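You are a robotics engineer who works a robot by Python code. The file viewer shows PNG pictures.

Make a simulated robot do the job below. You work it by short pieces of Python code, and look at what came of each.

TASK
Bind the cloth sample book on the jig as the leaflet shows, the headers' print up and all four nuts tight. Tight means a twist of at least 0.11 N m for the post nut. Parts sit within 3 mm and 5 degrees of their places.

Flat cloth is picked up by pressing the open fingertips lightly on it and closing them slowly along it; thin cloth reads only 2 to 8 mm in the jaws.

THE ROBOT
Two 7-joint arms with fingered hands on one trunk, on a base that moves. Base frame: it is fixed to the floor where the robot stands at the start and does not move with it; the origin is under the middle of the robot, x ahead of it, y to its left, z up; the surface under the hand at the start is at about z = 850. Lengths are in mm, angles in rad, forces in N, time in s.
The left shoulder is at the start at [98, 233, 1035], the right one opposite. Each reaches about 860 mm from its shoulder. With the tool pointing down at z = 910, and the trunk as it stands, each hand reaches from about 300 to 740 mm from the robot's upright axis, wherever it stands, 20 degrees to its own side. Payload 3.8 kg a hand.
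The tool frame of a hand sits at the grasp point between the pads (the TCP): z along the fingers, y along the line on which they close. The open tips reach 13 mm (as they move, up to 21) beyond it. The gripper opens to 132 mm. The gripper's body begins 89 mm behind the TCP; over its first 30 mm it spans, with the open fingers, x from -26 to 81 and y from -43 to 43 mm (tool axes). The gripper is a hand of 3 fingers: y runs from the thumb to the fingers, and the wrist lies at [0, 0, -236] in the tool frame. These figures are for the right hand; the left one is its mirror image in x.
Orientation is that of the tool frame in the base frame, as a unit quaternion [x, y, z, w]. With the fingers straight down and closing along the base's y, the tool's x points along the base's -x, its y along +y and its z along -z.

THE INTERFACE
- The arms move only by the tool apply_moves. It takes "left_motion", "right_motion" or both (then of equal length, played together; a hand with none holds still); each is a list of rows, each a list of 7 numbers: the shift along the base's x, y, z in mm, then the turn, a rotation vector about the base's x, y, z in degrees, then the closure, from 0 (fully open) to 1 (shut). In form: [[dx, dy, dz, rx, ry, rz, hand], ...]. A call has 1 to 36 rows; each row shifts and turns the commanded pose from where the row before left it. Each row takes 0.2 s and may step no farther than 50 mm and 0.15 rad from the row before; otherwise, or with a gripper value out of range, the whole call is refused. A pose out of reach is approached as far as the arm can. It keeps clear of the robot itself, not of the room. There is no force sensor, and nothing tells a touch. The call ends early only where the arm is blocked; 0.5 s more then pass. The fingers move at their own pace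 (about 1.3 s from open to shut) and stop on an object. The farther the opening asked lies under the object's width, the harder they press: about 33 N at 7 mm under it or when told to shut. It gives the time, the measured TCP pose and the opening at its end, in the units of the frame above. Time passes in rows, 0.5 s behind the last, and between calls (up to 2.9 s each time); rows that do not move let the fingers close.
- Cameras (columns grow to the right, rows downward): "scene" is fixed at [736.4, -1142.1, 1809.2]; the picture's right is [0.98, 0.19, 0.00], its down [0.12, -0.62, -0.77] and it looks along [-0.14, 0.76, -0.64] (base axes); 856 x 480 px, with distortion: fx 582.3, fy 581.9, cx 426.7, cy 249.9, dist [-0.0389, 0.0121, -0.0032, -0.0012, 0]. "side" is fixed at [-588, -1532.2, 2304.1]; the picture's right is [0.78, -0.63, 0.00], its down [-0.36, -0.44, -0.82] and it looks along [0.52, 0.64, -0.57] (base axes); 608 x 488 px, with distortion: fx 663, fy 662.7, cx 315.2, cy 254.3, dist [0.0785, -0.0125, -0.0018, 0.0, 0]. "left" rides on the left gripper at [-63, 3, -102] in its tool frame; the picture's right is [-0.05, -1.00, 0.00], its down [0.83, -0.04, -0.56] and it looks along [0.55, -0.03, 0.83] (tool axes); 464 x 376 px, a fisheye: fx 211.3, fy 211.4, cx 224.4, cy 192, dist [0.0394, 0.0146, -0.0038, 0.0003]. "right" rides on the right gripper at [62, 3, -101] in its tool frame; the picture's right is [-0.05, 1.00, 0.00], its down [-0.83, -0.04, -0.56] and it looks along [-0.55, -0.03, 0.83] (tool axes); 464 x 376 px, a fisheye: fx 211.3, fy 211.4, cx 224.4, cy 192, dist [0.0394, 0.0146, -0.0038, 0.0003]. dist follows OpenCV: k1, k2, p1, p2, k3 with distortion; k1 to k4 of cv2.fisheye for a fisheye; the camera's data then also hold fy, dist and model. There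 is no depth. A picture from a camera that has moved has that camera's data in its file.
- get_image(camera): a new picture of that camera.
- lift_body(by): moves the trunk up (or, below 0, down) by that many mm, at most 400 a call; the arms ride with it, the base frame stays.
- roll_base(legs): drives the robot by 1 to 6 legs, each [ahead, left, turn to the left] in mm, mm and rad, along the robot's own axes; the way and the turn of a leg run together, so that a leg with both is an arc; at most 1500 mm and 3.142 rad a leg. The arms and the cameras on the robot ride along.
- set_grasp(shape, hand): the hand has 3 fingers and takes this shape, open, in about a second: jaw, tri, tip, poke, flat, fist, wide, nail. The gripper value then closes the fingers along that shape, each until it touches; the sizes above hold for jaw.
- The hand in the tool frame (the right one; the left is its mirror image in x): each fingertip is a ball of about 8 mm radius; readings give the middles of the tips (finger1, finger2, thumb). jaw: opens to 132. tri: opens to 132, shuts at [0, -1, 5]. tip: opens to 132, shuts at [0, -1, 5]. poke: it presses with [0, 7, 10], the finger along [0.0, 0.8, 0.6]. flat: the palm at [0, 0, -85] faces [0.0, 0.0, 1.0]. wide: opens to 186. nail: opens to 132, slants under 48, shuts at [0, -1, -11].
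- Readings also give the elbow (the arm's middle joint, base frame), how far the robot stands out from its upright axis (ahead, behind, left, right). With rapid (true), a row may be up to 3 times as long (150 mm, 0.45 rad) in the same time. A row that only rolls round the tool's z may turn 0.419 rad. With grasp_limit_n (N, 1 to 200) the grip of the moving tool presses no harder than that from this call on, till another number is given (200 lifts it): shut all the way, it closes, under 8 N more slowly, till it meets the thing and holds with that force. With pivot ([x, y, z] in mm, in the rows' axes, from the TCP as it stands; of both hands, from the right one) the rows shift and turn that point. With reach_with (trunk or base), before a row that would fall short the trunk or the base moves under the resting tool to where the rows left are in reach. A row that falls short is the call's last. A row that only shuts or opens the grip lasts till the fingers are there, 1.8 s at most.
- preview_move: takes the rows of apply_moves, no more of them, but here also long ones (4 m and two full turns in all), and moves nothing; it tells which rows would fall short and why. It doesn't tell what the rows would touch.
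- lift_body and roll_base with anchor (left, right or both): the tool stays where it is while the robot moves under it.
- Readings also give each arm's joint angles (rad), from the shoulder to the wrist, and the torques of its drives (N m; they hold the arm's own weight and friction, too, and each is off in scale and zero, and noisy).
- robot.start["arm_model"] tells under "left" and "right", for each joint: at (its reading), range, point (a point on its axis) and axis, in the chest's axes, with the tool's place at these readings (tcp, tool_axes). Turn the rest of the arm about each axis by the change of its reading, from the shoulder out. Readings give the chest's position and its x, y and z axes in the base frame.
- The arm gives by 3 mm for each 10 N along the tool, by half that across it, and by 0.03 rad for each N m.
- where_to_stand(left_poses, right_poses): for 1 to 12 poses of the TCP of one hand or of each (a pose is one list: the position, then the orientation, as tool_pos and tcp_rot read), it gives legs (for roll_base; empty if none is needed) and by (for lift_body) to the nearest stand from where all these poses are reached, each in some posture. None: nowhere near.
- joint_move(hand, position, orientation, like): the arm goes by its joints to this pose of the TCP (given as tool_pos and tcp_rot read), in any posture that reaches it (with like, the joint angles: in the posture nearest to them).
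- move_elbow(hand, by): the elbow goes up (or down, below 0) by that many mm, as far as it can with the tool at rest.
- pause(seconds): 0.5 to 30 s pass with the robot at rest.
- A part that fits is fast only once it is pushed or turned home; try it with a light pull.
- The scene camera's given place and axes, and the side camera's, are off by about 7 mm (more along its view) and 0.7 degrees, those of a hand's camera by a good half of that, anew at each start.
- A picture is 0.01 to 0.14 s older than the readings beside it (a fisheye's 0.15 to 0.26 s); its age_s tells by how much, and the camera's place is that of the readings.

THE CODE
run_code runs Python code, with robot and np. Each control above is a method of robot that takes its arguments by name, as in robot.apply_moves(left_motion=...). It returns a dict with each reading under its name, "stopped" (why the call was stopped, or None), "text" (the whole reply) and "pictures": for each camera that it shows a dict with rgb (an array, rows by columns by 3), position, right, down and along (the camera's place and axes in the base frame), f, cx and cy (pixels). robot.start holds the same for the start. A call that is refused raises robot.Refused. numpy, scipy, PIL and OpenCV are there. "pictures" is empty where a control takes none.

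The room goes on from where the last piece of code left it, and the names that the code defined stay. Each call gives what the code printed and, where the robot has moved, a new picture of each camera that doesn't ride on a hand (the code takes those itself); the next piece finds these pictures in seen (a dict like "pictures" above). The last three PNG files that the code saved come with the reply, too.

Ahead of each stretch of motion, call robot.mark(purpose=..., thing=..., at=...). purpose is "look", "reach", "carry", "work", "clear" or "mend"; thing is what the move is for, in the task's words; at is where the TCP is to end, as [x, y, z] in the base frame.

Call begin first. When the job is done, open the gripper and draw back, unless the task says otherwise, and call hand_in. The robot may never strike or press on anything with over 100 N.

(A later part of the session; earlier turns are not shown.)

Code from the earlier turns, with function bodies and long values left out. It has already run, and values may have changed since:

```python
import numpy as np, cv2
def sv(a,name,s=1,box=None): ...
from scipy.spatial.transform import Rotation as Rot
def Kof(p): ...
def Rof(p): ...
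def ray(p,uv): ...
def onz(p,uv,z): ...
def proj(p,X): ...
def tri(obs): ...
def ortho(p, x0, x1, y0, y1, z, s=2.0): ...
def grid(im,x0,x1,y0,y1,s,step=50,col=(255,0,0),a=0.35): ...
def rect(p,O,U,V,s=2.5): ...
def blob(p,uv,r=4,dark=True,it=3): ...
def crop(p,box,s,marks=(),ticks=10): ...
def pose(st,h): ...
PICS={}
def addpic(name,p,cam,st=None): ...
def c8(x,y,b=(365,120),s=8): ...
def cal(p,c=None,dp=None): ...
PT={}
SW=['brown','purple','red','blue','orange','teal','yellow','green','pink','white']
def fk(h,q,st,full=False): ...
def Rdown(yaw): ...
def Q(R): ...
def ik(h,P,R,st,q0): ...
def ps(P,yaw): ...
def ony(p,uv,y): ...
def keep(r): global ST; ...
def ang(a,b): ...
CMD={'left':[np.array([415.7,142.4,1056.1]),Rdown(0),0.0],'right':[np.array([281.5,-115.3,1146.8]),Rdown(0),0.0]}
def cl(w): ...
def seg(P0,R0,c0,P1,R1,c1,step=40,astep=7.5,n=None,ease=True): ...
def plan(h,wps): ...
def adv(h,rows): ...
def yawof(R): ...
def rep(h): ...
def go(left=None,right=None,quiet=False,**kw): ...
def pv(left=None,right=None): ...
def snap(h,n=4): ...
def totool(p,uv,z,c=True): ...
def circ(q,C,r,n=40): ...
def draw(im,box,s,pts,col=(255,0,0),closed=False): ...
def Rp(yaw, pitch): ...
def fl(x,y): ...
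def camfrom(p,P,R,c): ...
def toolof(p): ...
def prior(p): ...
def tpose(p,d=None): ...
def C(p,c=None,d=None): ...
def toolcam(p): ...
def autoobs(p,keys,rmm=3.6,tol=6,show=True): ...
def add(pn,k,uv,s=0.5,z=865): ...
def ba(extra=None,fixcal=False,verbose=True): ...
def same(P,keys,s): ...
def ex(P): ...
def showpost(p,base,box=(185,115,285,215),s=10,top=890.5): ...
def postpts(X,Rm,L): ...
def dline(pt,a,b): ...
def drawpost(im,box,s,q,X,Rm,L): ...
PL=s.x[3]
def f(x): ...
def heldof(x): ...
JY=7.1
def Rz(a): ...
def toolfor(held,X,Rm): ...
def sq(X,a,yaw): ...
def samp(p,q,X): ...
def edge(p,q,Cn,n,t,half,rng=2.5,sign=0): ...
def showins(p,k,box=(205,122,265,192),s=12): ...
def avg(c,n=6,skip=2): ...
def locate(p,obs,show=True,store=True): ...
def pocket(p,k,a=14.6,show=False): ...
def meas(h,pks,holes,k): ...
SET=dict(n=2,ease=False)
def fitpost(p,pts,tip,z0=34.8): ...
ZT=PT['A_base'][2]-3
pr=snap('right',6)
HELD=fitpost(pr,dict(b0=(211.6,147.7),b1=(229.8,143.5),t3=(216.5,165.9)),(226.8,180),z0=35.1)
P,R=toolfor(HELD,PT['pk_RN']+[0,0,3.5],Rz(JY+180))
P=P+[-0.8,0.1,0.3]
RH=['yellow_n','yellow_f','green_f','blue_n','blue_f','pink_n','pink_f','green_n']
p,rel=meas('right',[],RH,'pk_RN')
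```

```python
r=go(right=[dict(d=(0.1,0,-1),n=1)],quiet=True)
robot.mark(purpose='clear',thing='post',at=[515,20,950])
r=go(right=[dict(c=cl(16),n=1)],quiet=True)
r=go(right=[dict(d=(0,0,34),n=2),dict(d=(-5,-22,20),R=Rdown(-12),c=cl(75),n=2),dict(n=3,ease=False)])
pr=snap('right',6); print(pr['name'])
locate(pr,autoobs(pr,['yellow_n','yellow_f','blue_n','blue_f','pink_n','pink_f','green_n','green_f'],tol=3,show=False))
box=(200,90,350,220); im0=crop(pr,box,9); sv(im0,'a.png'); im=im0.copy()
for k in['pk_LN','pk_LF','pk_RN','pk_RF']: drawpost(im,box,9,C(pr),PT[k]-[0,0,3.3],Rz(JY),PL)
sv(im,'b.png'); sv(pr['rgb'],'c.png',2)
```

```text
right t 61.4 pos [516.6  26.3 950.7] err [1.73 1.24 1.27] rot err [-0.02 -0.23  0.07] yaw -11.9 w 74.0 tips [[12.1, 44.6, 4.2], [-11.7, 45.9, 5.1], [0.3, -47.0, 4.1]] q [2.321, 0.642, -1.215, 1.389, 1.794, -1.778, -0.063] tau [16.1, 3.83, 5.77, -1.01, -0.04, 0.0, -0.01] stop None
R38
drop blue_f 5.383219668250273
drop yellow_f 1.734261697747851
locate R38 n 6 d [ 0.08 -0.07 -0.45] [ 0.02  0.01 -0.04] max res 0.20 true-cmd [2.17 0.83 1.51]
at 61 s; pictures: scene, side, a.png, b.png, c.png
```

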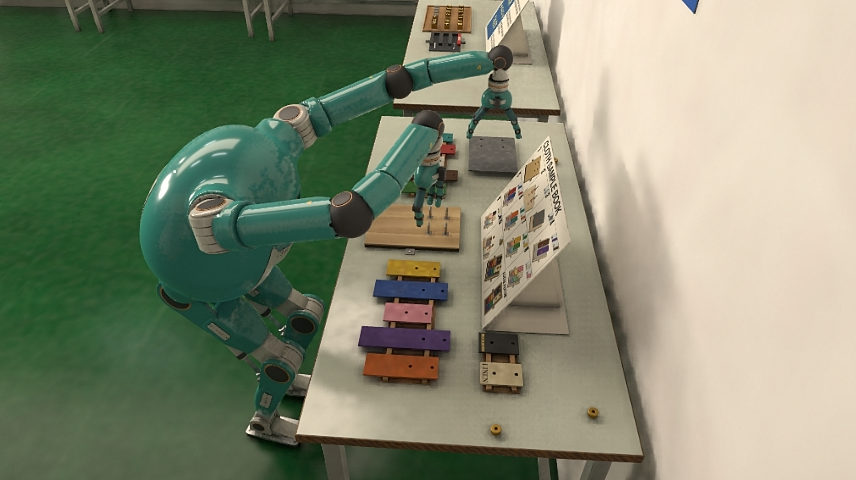

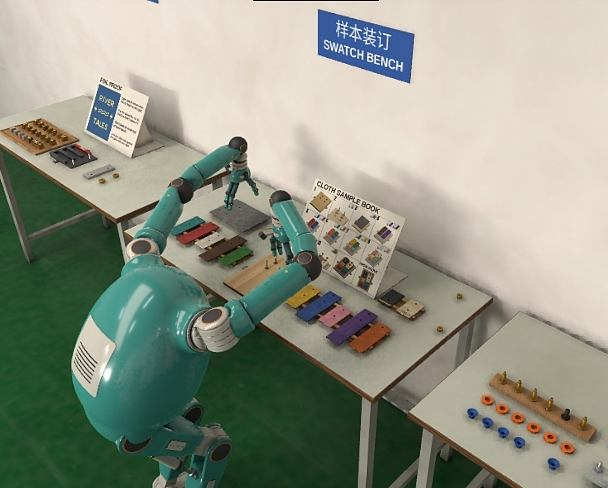

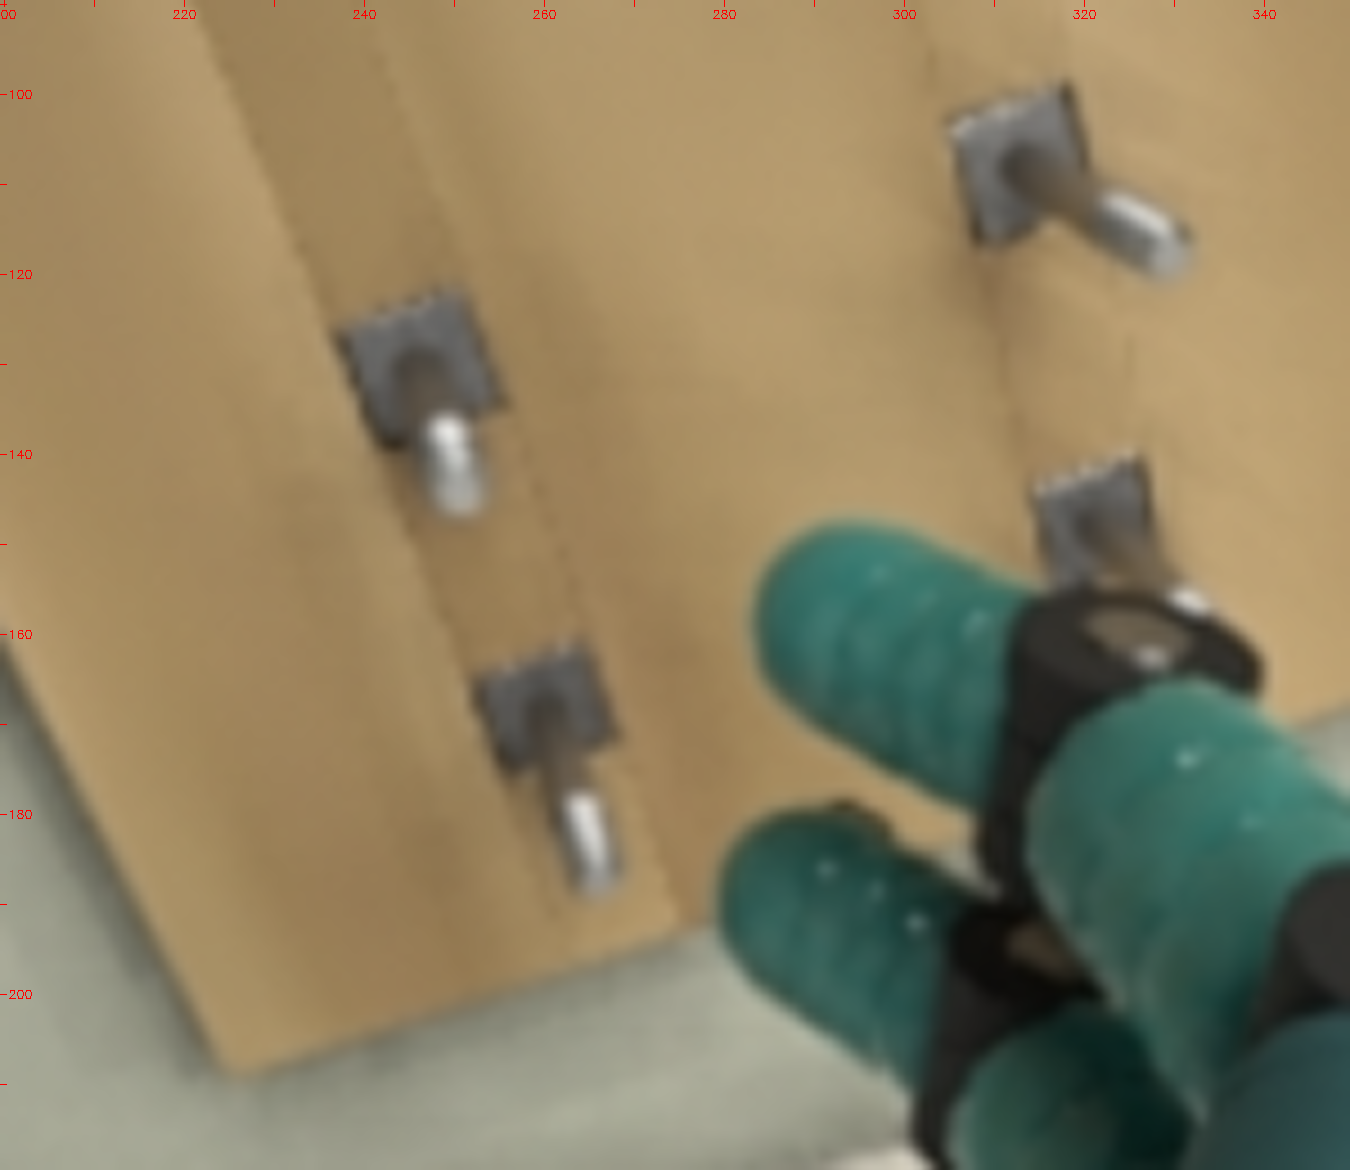

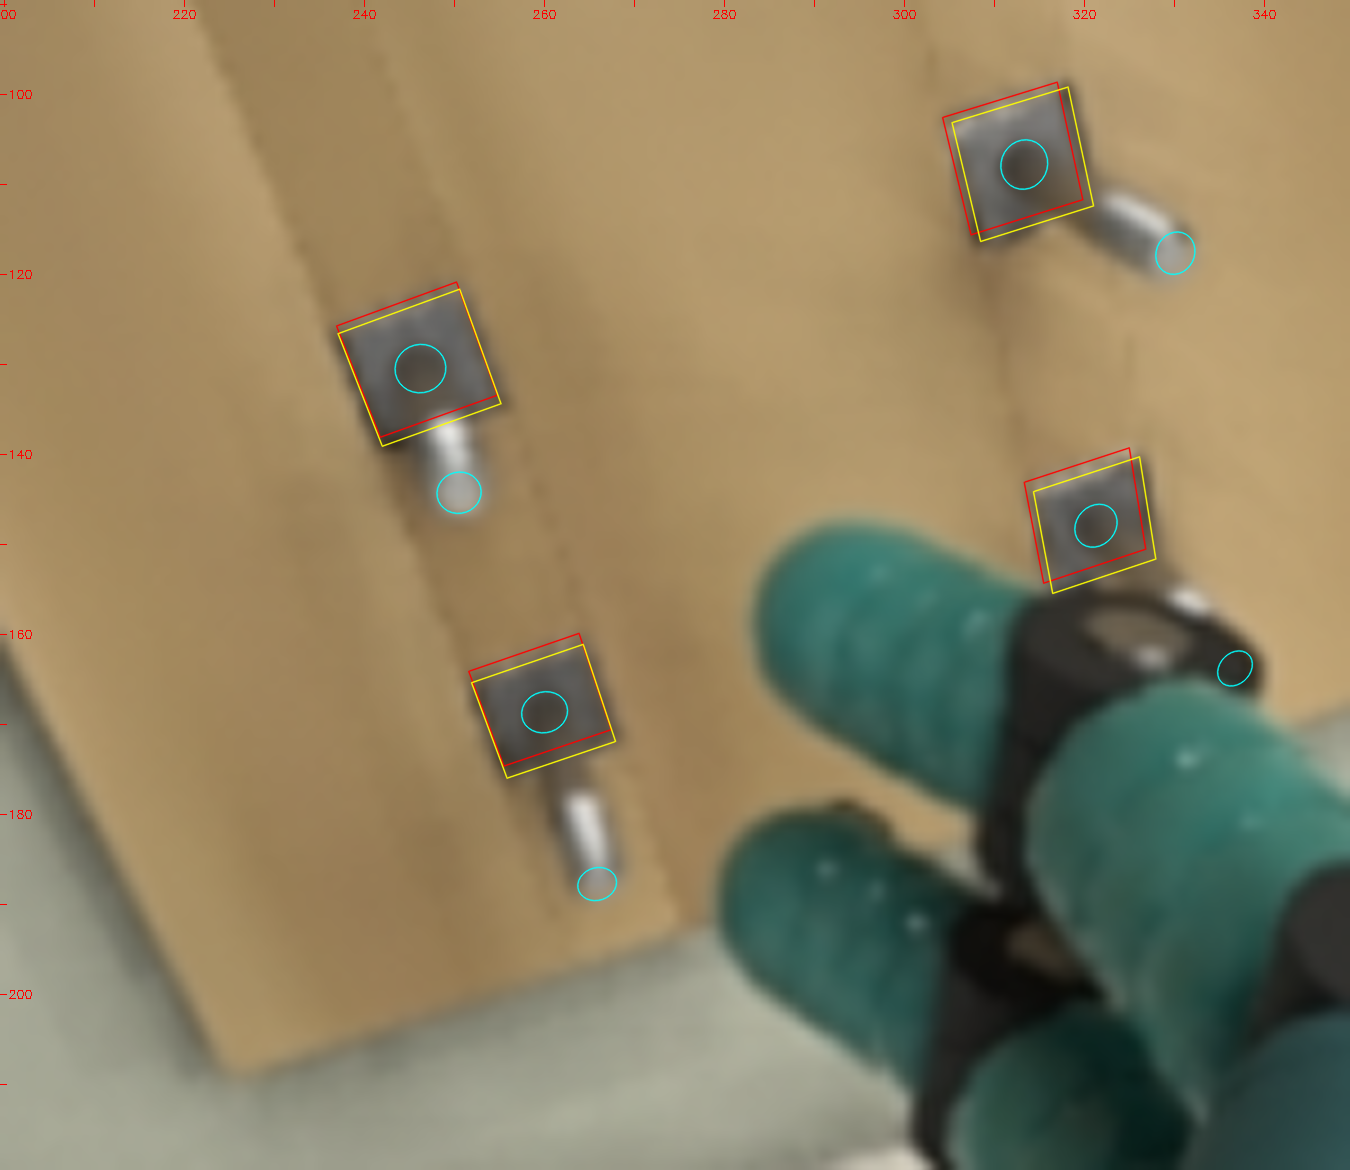

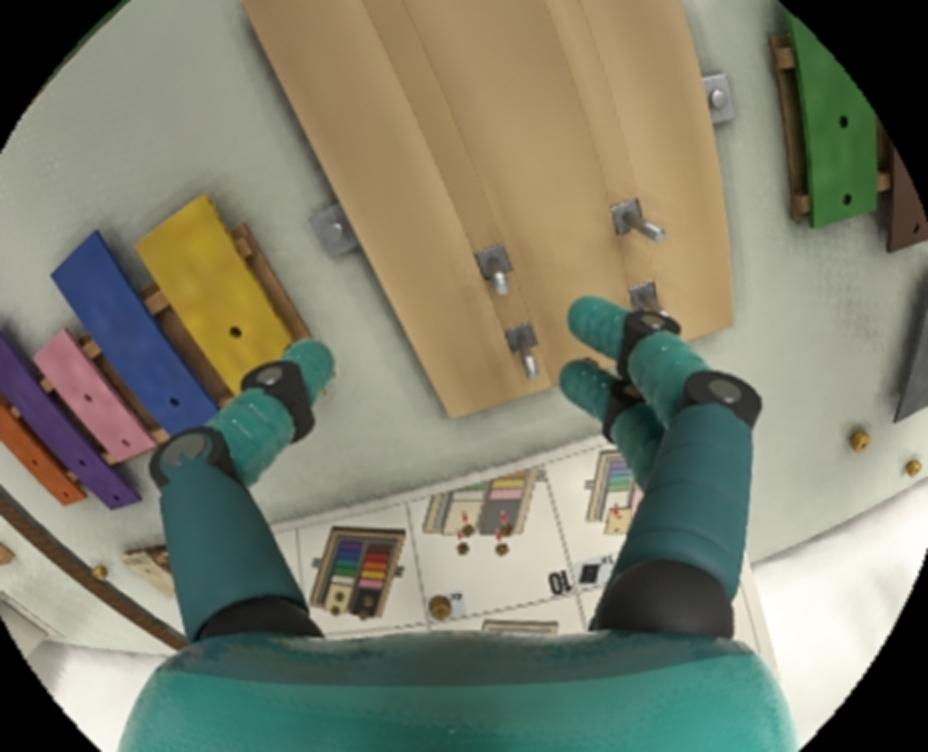

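```python
ba(ex,verbose=2)
EX,EY=Rz(JY)[:,0],Rz(JY)[:,1]
def orthoJ(p,O,u0,u1,v0,v1,s=3,q=None):
    q=q or C(p)
    W=int((v1-v0)*s);H=int((u1-u0)*s)
    V,U=np.meshgrid(v1-(np.arange(W)+.5)/s,u1-(np.arange(H)+.5)/s)
    uv=proj(q,O+U.ravel()[:,None]*EX+V.ravel()[:,None]*EY).astype(np.float32)
    im=cv2.remap(p['rgb'],uv[:,0].reshape(H,W),uv[:,1].reshape(H,W),cv2.INTER_CUBIC)
    return grid(im,u0,u1,v0,v1,s,20,a=0.2)
ZS=PT['brown_n'][2]; print(ZS,ZT)
sv(orthoJ(PICS['L0'],PT['brown_f'],-190,30,-130,280,3.4),'a.png')
sv(orthoJ(PICS['S0'],PT['blue_f'],-190,50,-280,130,3.4),'b.png')
sv(orthoJ(PICS['R35'],PT['blue_f'],-190,50,-280,130,3.4),'c.png')
for k in SW+['black','linen']:
    d=PT[k+'_f']-PT[k+'_n']; print(k,PT[k+'_f'],(PT[k+'_f']-PT['pk_LF'])@Rz(JY),round(np.degrees(np.arctan2(d[1],d[0])),1))
```

```text
cost 227.9 ext 0.33
scene [-1.93 -2.02 -0.62] [-0.26  0.12 -0.46] +- [2.37 1.94 2.28] [0.07 0.09 0.1 ]
left [-3.29 -0.78  2.31] [-0.37 -0.28 -0.2 ] +- [0.28 0.35 0.51] [0.08 0.05 0.04]
right [  0.3    1.86 -11.5 ] [ 0.06  0.01 -0.04] +- [0.29 0.37 0.49] [0.08 0.05 0.04]
R37 n6 rms 0.10 worst blue_f [0.17 0.13] true-read [0.21 1.1  0.76] true-cam [-1.01 -1.19  0.3 ] rot [ 0.01 -0.    0.05]
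R38 n6 rms 0.09 worst green_f [-0.16  0.13] true-read [ 0.48 -0.42  0.12] true-cam [-0.22  0.26 -1.25] rot [ 0.01  0.   -0.04]
866.311963923318 850.9460464004911
brown [538.34 339.31 866.33] [ 12.5  216.5    2.13] 7.5
purple [ 620.13 -313.12  866.37] [  13.02 -441.04    2.17] 7.5
red [507.74 490.98 866.37] [  0.88 370.79   2.16] 7.2
blue [ 590.12 -163.45  866.35] [   1.74 -288.81    2.15] 7.2
orange [ 607.63 -391.27  866.3 ] [  -9.05 -517.05    2.1 ] 7.4
teal [487.19 564.95 866.36] [-10.37 446.73   2.16] 7.1
yellow [558.78 -90.58 866.41] [ -20.35 -212.62    2.21] 7.5
green [514.4  262.09 866.27] [-20.81 142.83   2.07] 7.2
pink [ 566.68 -242.69  866.54] [ -31.32 -364.54    2.33] 7.8
white [484.49 411.67 866.31] [-32.   294.96   2.11] 7.2
black [ 765.27 -293.91  865.76] [ 159.42 -439.92    1.56] 8.0
linen [ 779.01 -375.57  865.75] [ 162.97 -522.64    1.55] 7.1
at 61 s; pictures: a.png, b.png, c.png
```

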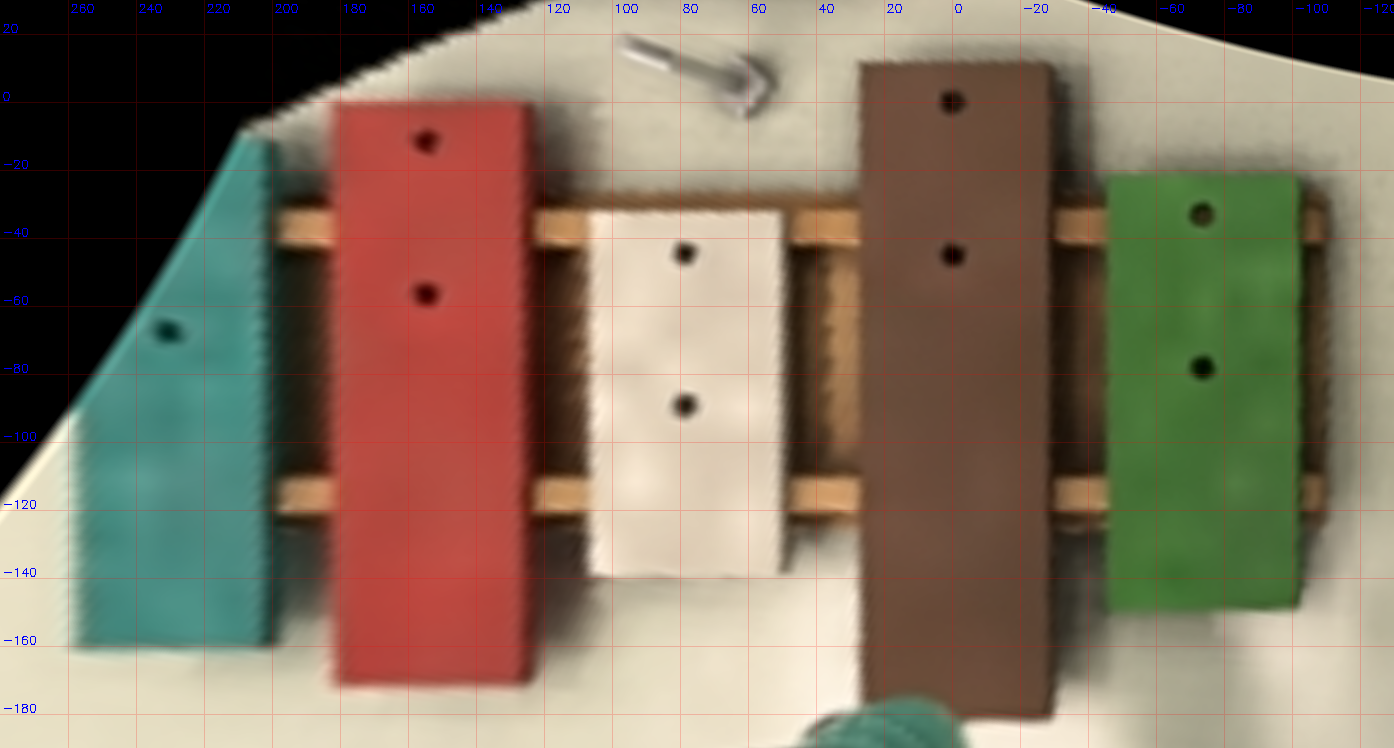

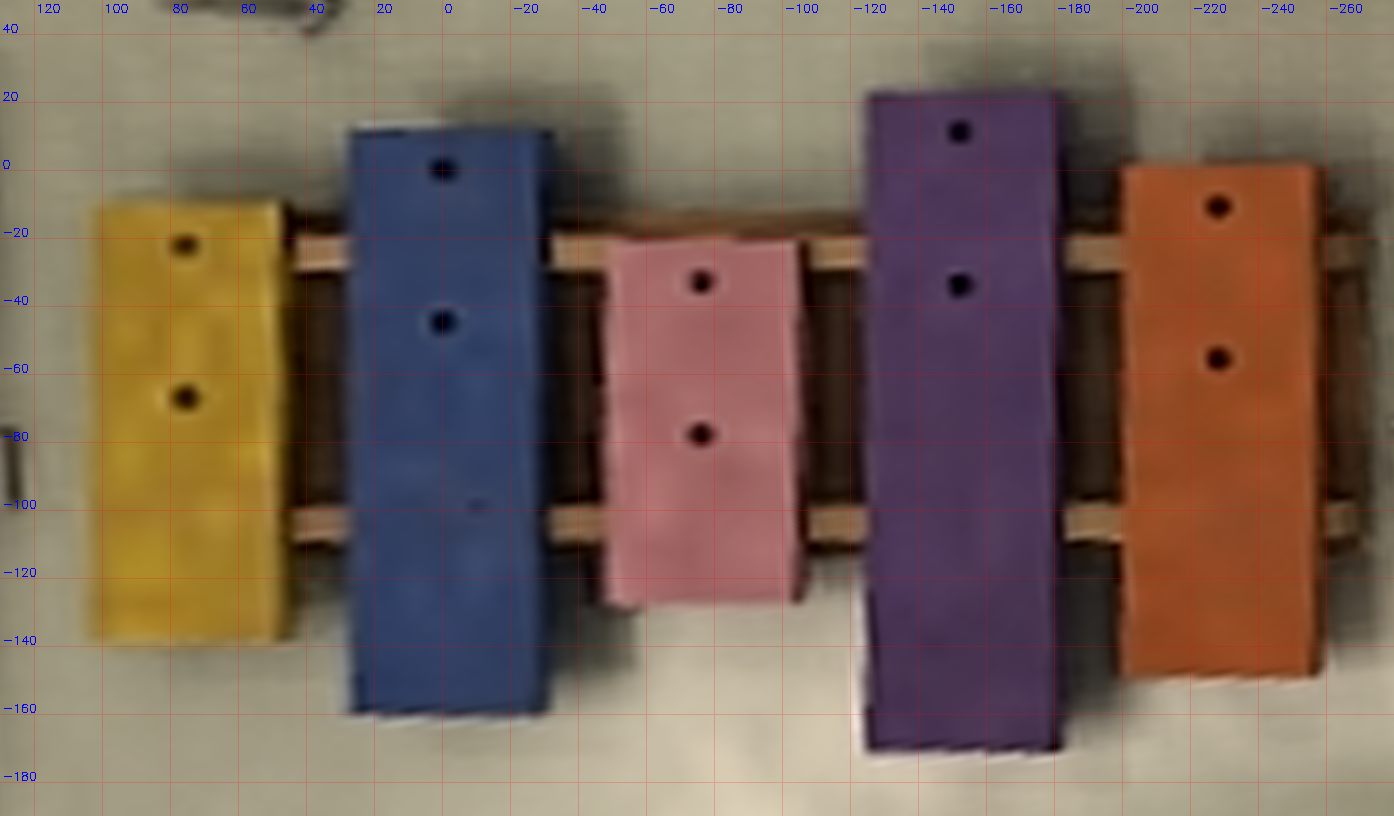

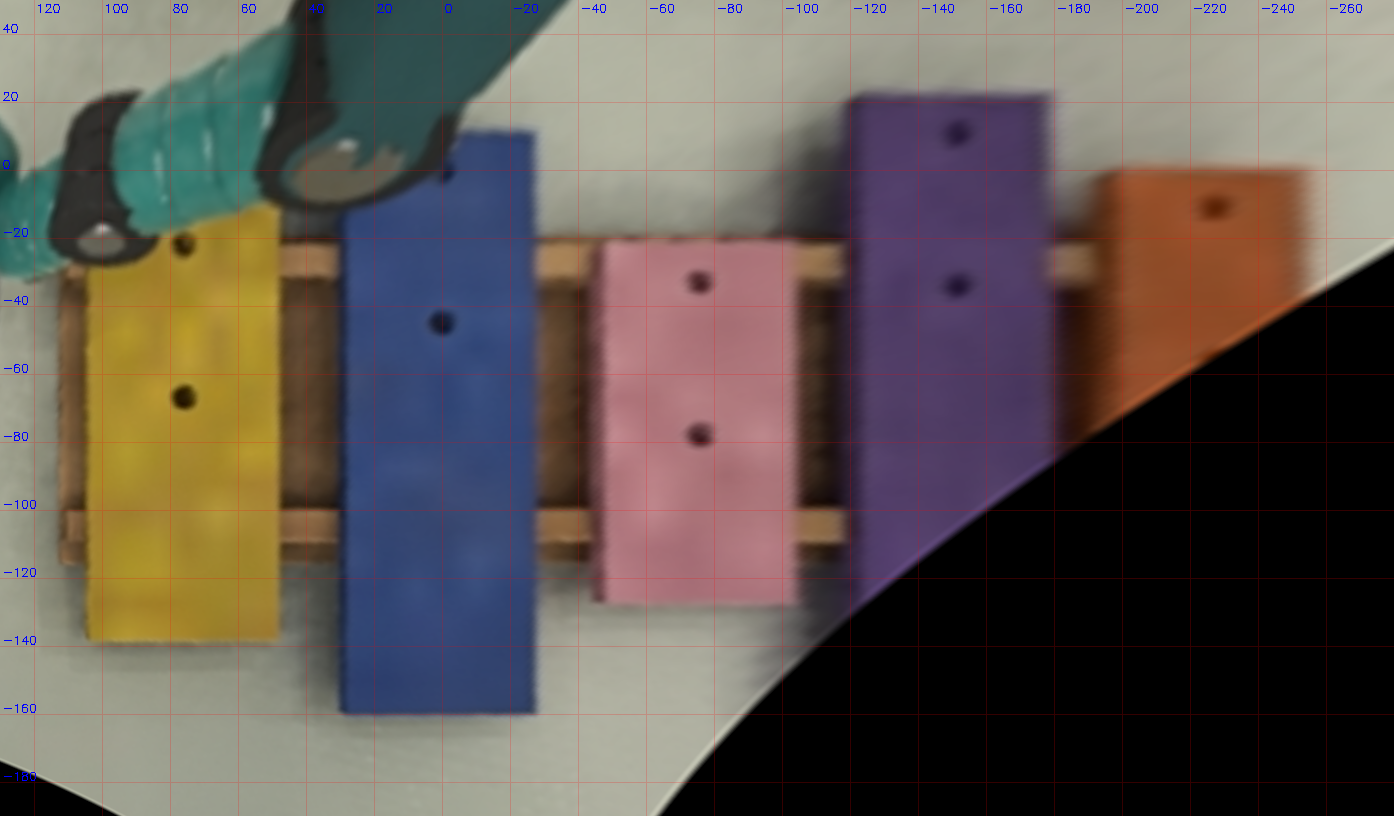

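```python
def onx(p,uv,x):
    q=toolcam(p); d=ray(q,uv)[0]; o=q['position']; return o+d*(x-o[0])/d[0]
for x0 in(9,10.5,12):
    print('x0',x0)
    for nm,p,sg,tip,dip,pip in [('w24 f',PICS['L17'],-1,(19.8,5),(159.7,156.9),(105.7,192.9)),('w132 f',PICS['L0'],-1,(74,5),(90,161),(72.3,200.7)),('w74 f',PICS['R38'],1,(45.2,5),(325.7,160),(361,200))]:
        a=onx(p,dip,sg*(12+x0))[1:]; b=onx(p,pip,sg*(13+x0))[1:]; print(nm,tip,a,b,np.linalg.norm(a-tip).round(1),np.linalg.norm(a-b).round(1))
    for nm,p,sg,tip,dip,pip in [('w24 t',PICS['L17'],-1,(-21,4),(294.9,186.5),(354.5,223.7)),('w132 t',PICS['L0'],-1,(-75,4),(364,192),(374,232)),('w74 t',PICS['R38'],1,(-46.5,4),(132,188),(94,226))]:
        a=onx(p,dip,sg*(x0+1))[1:]; b=onx(p,pip,sg*(x0+2))[1:]; print(nm,tip,a,b,np.linalg.norm(a-tip).round(1),np.linalg.norm(a-b).round(1))
for k in ['bd_a','bd_b','bd_c','bd_d','bd_NL','bd_NR','bd_FL','bd_FR']: print(k,PT[k],(PT[k]-(PT['bd_c']+PT['bd_d'])/2)@Rz(97.3))
sv(crop(PICS['L23'],(0,0,110,110),8),'a.png')
sv(crop(PICS['R38'],(380,100,464,260),6),'b.png')
```

```text
x0 9
w24 f (19.8, 5) [ 34.13 -13.67] [ 45.32 -45.09] 23.5 33.3
w132 f (74, 5) [ 68.39 -18.78] [ 56.26 -50.72] 24.4 34.2
w74 f (45.2, 5) [ 54.75 -16.28] [ 54.06 -53.76] 23.3 37.5
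w24 t (-21, 4) [-29.94 -15.85] [-48.85 -43.42] 21.8 33.4
w132 t (-75, 4) [-70.56 -17.21] [-56.25 -48.55] 21.7 34.4
w74 t (-46.5, 4) [-50.69 -18.26] [-57.75 -50.69] 22.7 33.2
x0 10.5
w24 f (19.8, 5) [ 33.09 -16.86] [ 43.82 -47.15] 25.6 32.1
w132 f (74, 5) [ 66.07 -21.78] [ 54.35 -52.57] 27.9 32.9
w74 f (45.2, 5) [ 53.07 -19.4 ] [ 52.37 -55.7 ] 25.6 36.3
w24 t (-21, 4) [-28.88 -18.29] [-47.21 -45.08] 23.6 32.5
w132 t (-75, 4) [-68.31 -19.61] [-54.38 -50.06] 24.5 33.5
w74 t (-46.5, 4) [-49.26 -20.73] [-56.1  -52.33] 24.9 32.3
x0 12
w24 f (19.8, 5) [ 32.05 -20.05] [ 42.33 -49.22] 27.9 30.9
w132 f (74, 5) [ 63.76 -24.78] [ 52.44 -54.42] 31.5 31.7
w74 f (45.2, 5) [ 51.4  -22.52] [ 50.68 -57.63] 28.2 35.1
w24 t (-21, 4) [-27.82 -20.73] [-45.56 -46.75] 25.7 31.5
w132 t (-75, 4) [-66.06 -22.01] [-52.51 -51.57] 27.5 32.5
w74 t (-46.5, 4) [-47.83 -23.19] [-54.46 -53.96] 27.2 31.5
bd_a [592.71 574.22 865.63] [44.82 35.8  -0.  ]
bd_b [663.09 583.5  865.63] [ 45.08 -35.19  -0.  ]
bd_c [599.15 529.85 865.64] [-0.01 35.05  0.  ]
bd_d [668.68 538.77 865.63] [  0.01 -35.05  -0.  ]
bd_NL [578.39 376.58 865.63] [-149.4    75.12   -0.  ]
bd_NR [728.72 394.73 865.63] [-150.5  -76.3   -0. ]
bd_FL [551.72 589.5  865.63] [65.18 74.52 -0.  ]
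bd_FR [699.78 604.1  865.63] [ 60.85 -74.2   -0.  ]
at 61 s; pictures: a.png, b.png
```

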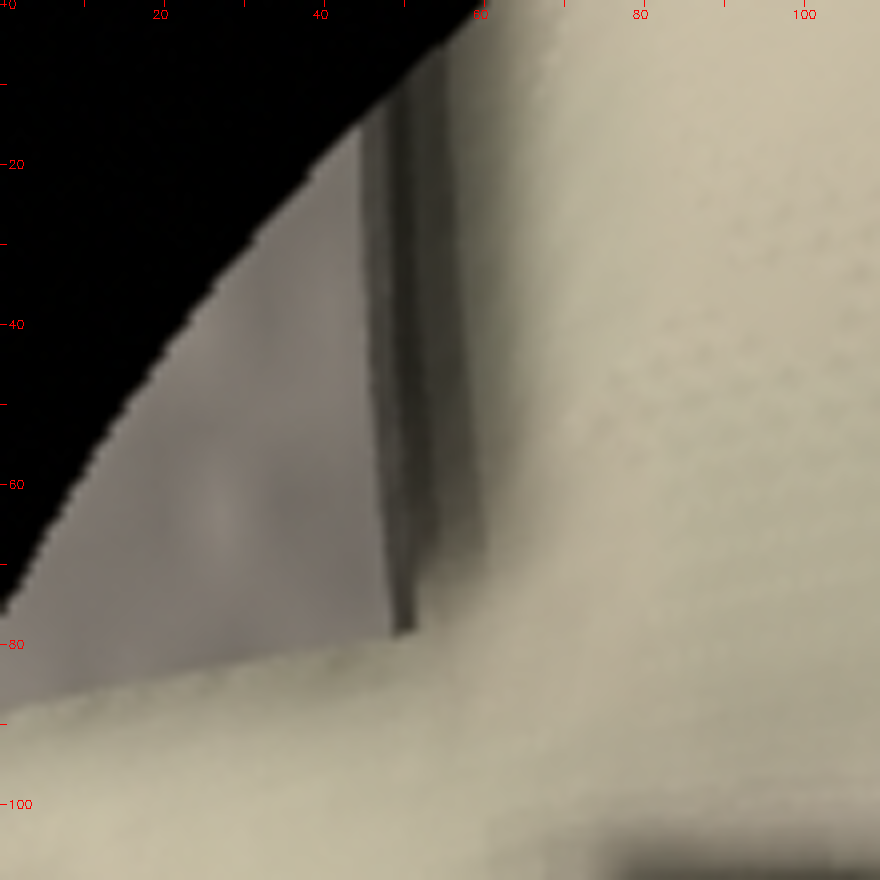

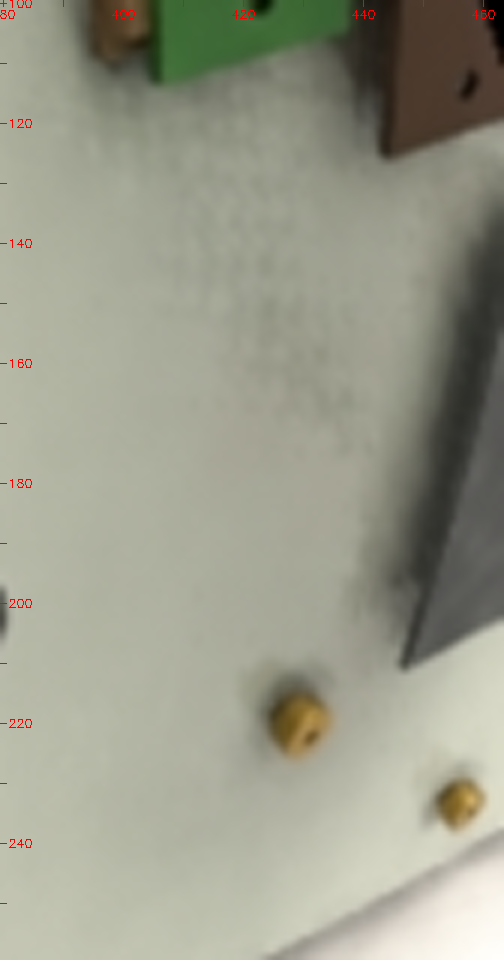

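```python
GU=dict(brown=79,purple=79,red=72,blue=72,orange=63,teal=63,yellow=52,green=52,pink=41,white=41,black=32,linen=32)
COL=dict(brown='L',red='L',orange='L',yellow='L',pink='L',black='L',purple='R',blue='R',teal='R',green='R',white='R',linen='R')
def gp(k):
    d=PT[k+'_f']-PT[k+'_n']; y=np.degrees(np.arctan2(d[1],d[0])); y=0.5*y+0.5*7.25
    return (PT[k+'_f']+PT[k+'_n'])/2+Rz(y)[:,0]*(22.5-GU[k]),y
g,y=gp('purple'); print(g,y)
def pvl(h,wps):
    P,R,c=CMD[h]; rows=[]
    for w in wps:
        P1=np.array(w.get('P',P),float); R1=w.get('R',R)
        rv=np.array([0,0,w['turn']]) if 'turn' in w else Rot.from_matrix(R1@R.T).as_rotvec(degrees=True)
        R1=Rot.from_rotvec(rv,degrees=True).as_matrix()@R
        rows.append(list(map(float,np.r_[P1-P,rv,c]))); P,R=P1,R1
    print(robot.preview_move(**{h+'_motion':rows})['text'])
pvl('right',[dict(P=g+[0,0,50],turn=-161),dict(P=g+[0,0,4]),dict(P=g+[0,0,55]),dict(P=PT['pk_RF']-79*EX+[0,0,55]),dict(P=PT['pk_RF']-79*EX+[0,0,14]),dict(P=PT['pk_LF']-63*EX+[0,0,55]),dict(P=PT['pk_LF']-63*EX+[0,0,20]),dict(P=gp('orange')[0]+[0,0,50]),dict(P=gp('black')[0]+[0,0,4]),dict(P=gp('linen')[0]+[0,0,4])])
robot.mark(purpose='reach',thing='back board',at=[639,492,866])
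r=keep(robot.set_grasp(shape='wide',hand='left')); rep('left')
```

```text
[ 541.8  -323.35  866.33] 7.398075581287109
right hand would fall short: row 9, 10 (row 9: the arm is stretched; short by 27.0 mm and 0.0 rad; no clear posture reaches the last pose from here; it does with the base 100.0 mm ahead and 0.0 to the left; it does with the tool turned by [0.07, -0.524, 0.0] rad about the base axes; with reach_with the robot looks for a place from which the rows are in reach)
right fingertips at the last pose, as now bent (base frame): [[765.0, -424.0, 865.0], [742.0, -427.0, 865.0], [742.0, -334.0, 866.0]]
left t 62.3 pos [638.8 463.5 947.9] err [-1.2 -1.5 -2.1] rot err [ 0.1  -0.24 -0.11] yaw 96.9 w 184.8 tips [[-11.6, 100.9, -12.1], [12.3, 100.3, -12.2], [0.3, -101.1, -15.2]] q [2.197, 1.201, -1.354, 0.642, -1.51, 1.82, 0.065] tau [11.46, 3.96, 1.84, -0.74, -0.05, 0.04, -0.03] stop None
at 62 s; pictures: scene, side
```

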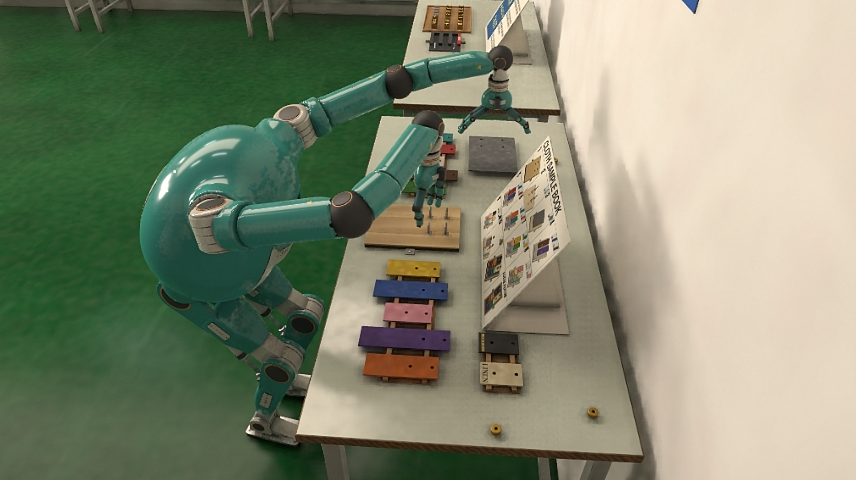

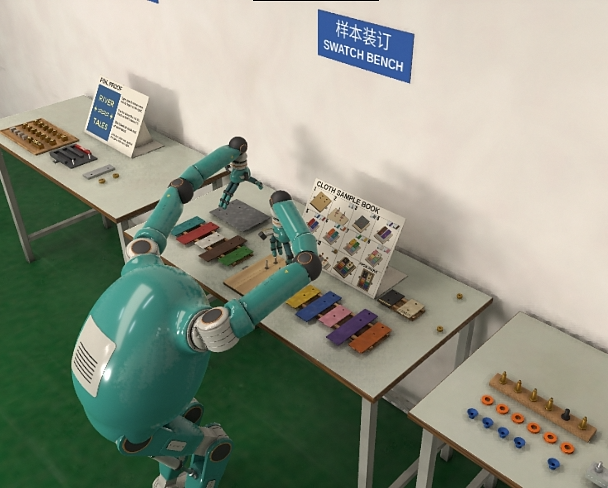

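```python
BY=np.mean([ang(PT['bd_c'],PT['bd_a'])[0],ang(PT['bd_d'],PT['bd_b'])[0],ang(PT['bd_d'],PT['bd_c'])[0]-90+360 if ang(PT['bd_d'],PT['bd_c'])[0]<0 else ang(PT['bd_d'],PT['bd_c'])[0]-90]); print(BY)
gb=(PT['bd_c']+PT['bd_d'])/2-31*Rz(BY)[:,0]; print(gb)
wl=[dict(P=gb+[0.7,1.0,19],R=Rdown(BY),c=1-164/186,step=20)]
wr=[dict(P=g+[-1,0.5,45],turn=y-180+12,c=cl(61),astep=8.4),SET]
r=go(left=wl,right=wr)
pl=snap('left',4); pr=snap('right',4); print(pl['name'],pr['name'])
locate(pl,autoobs(pl,['bd_a','bd_b','bd_c','bd_d','red_f','red_n'],tol=4,show=True))
locate(pr,autoobs(pr,['purple_n','purple_f','orange_n','orange_f','pink_f','blue_f','blue_n'],tol=4,show=True))
sv(pl['rgb'],'a.png',2.5); sv(pr['rgb'],'b.png',2.5)
```

```text
97.56142720929135
[637.99 503.58 865.63]
left t 67.0 pos [639.1 505.2 882.3] err [ 0.41  0.62 -2.33] rot err [ 0.17 -0.15 -0.02] yaw 97.5 w 166.6 tips [[-12.1, 89.6, -5.0], [11.9, 90.3, -5.1], [-0.5, -90.9, -6.3]] q [2.053, 1.215, -1.347, 0.59, -1.491, 1.698, -0.023] tau [11.2, 5.51, 1.52, -0.9, -0.07, 0.02, 0.02] stop None
right t 67.0 pos [ 542.5 -323.8  911.4] err [ 1.7  -0.95  0.07] rot err [0.11 0.12 0.05] yaw -172.5 w 61.6 tips [[12.4, 38.8, 5.3], [-11.5, 39.3, 5.6], [0.1, -39.9, 3.8]] q [2.138, 1.478, -1.351, 1.637, 1.82, -1.676, 2.098] tau [12.68, 2.02, 6.09, -1.44, -0.1, -0.11, 0.0] stop None
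L39 R40
bd_a [167.3  39.1] -> [168.73  37.41] rad mm 3.85
bd_b [304.6  48.7] -> [304.86  47.74] rad mm 3.70
bd_c [170.2 120.4] -> [169.86 119.53] rad mm 3.50
bd_d [291.8 127.7] -> [291.87 127.21] rad mm 3.24
red_f [ 52.4 161.6] -> [ 52.27 160.43] rad mm 3.16
red_n [ 16.3 162.1] -> [ 16.18 161.13] rad mm 2.99
locate L39 n 6 d [ 0.04 -0.57  0.11] [0.   0.03 0.1 ] max res 1.14 true-cmd [ 0.19  0.1  -1.12]
purple_n [222.3 111.1] -> [221.38 108.44] rad mm 3.57
purple_f [218.7  48.8] -> [218.08  46.23] rad mm 3.89
orange_n [317.  138.2] -> [316.46 135.64] rad mm 3.29
orange_f [323.2  82.3] -> [322.94  79.49] rad mm 3.58
pink_f [125.  119.6] -> [125.09 116.8 ] rad mm 3.43
blue_f [45.3 97.5] -> [45.12 95.49] rad mm 3.41
blue_n [ 59.8 144.1] -> [ 59.37 142.11] rad mm 3.12
locate R40 n 7 d [-1.83 -0.53  0.78] [ 0.    0.01 -0.02] max res 0.57 true-cmd [-0.84 -0.9   0.72]
at 67 s; pictures: scene, side, a.png, b.png
```

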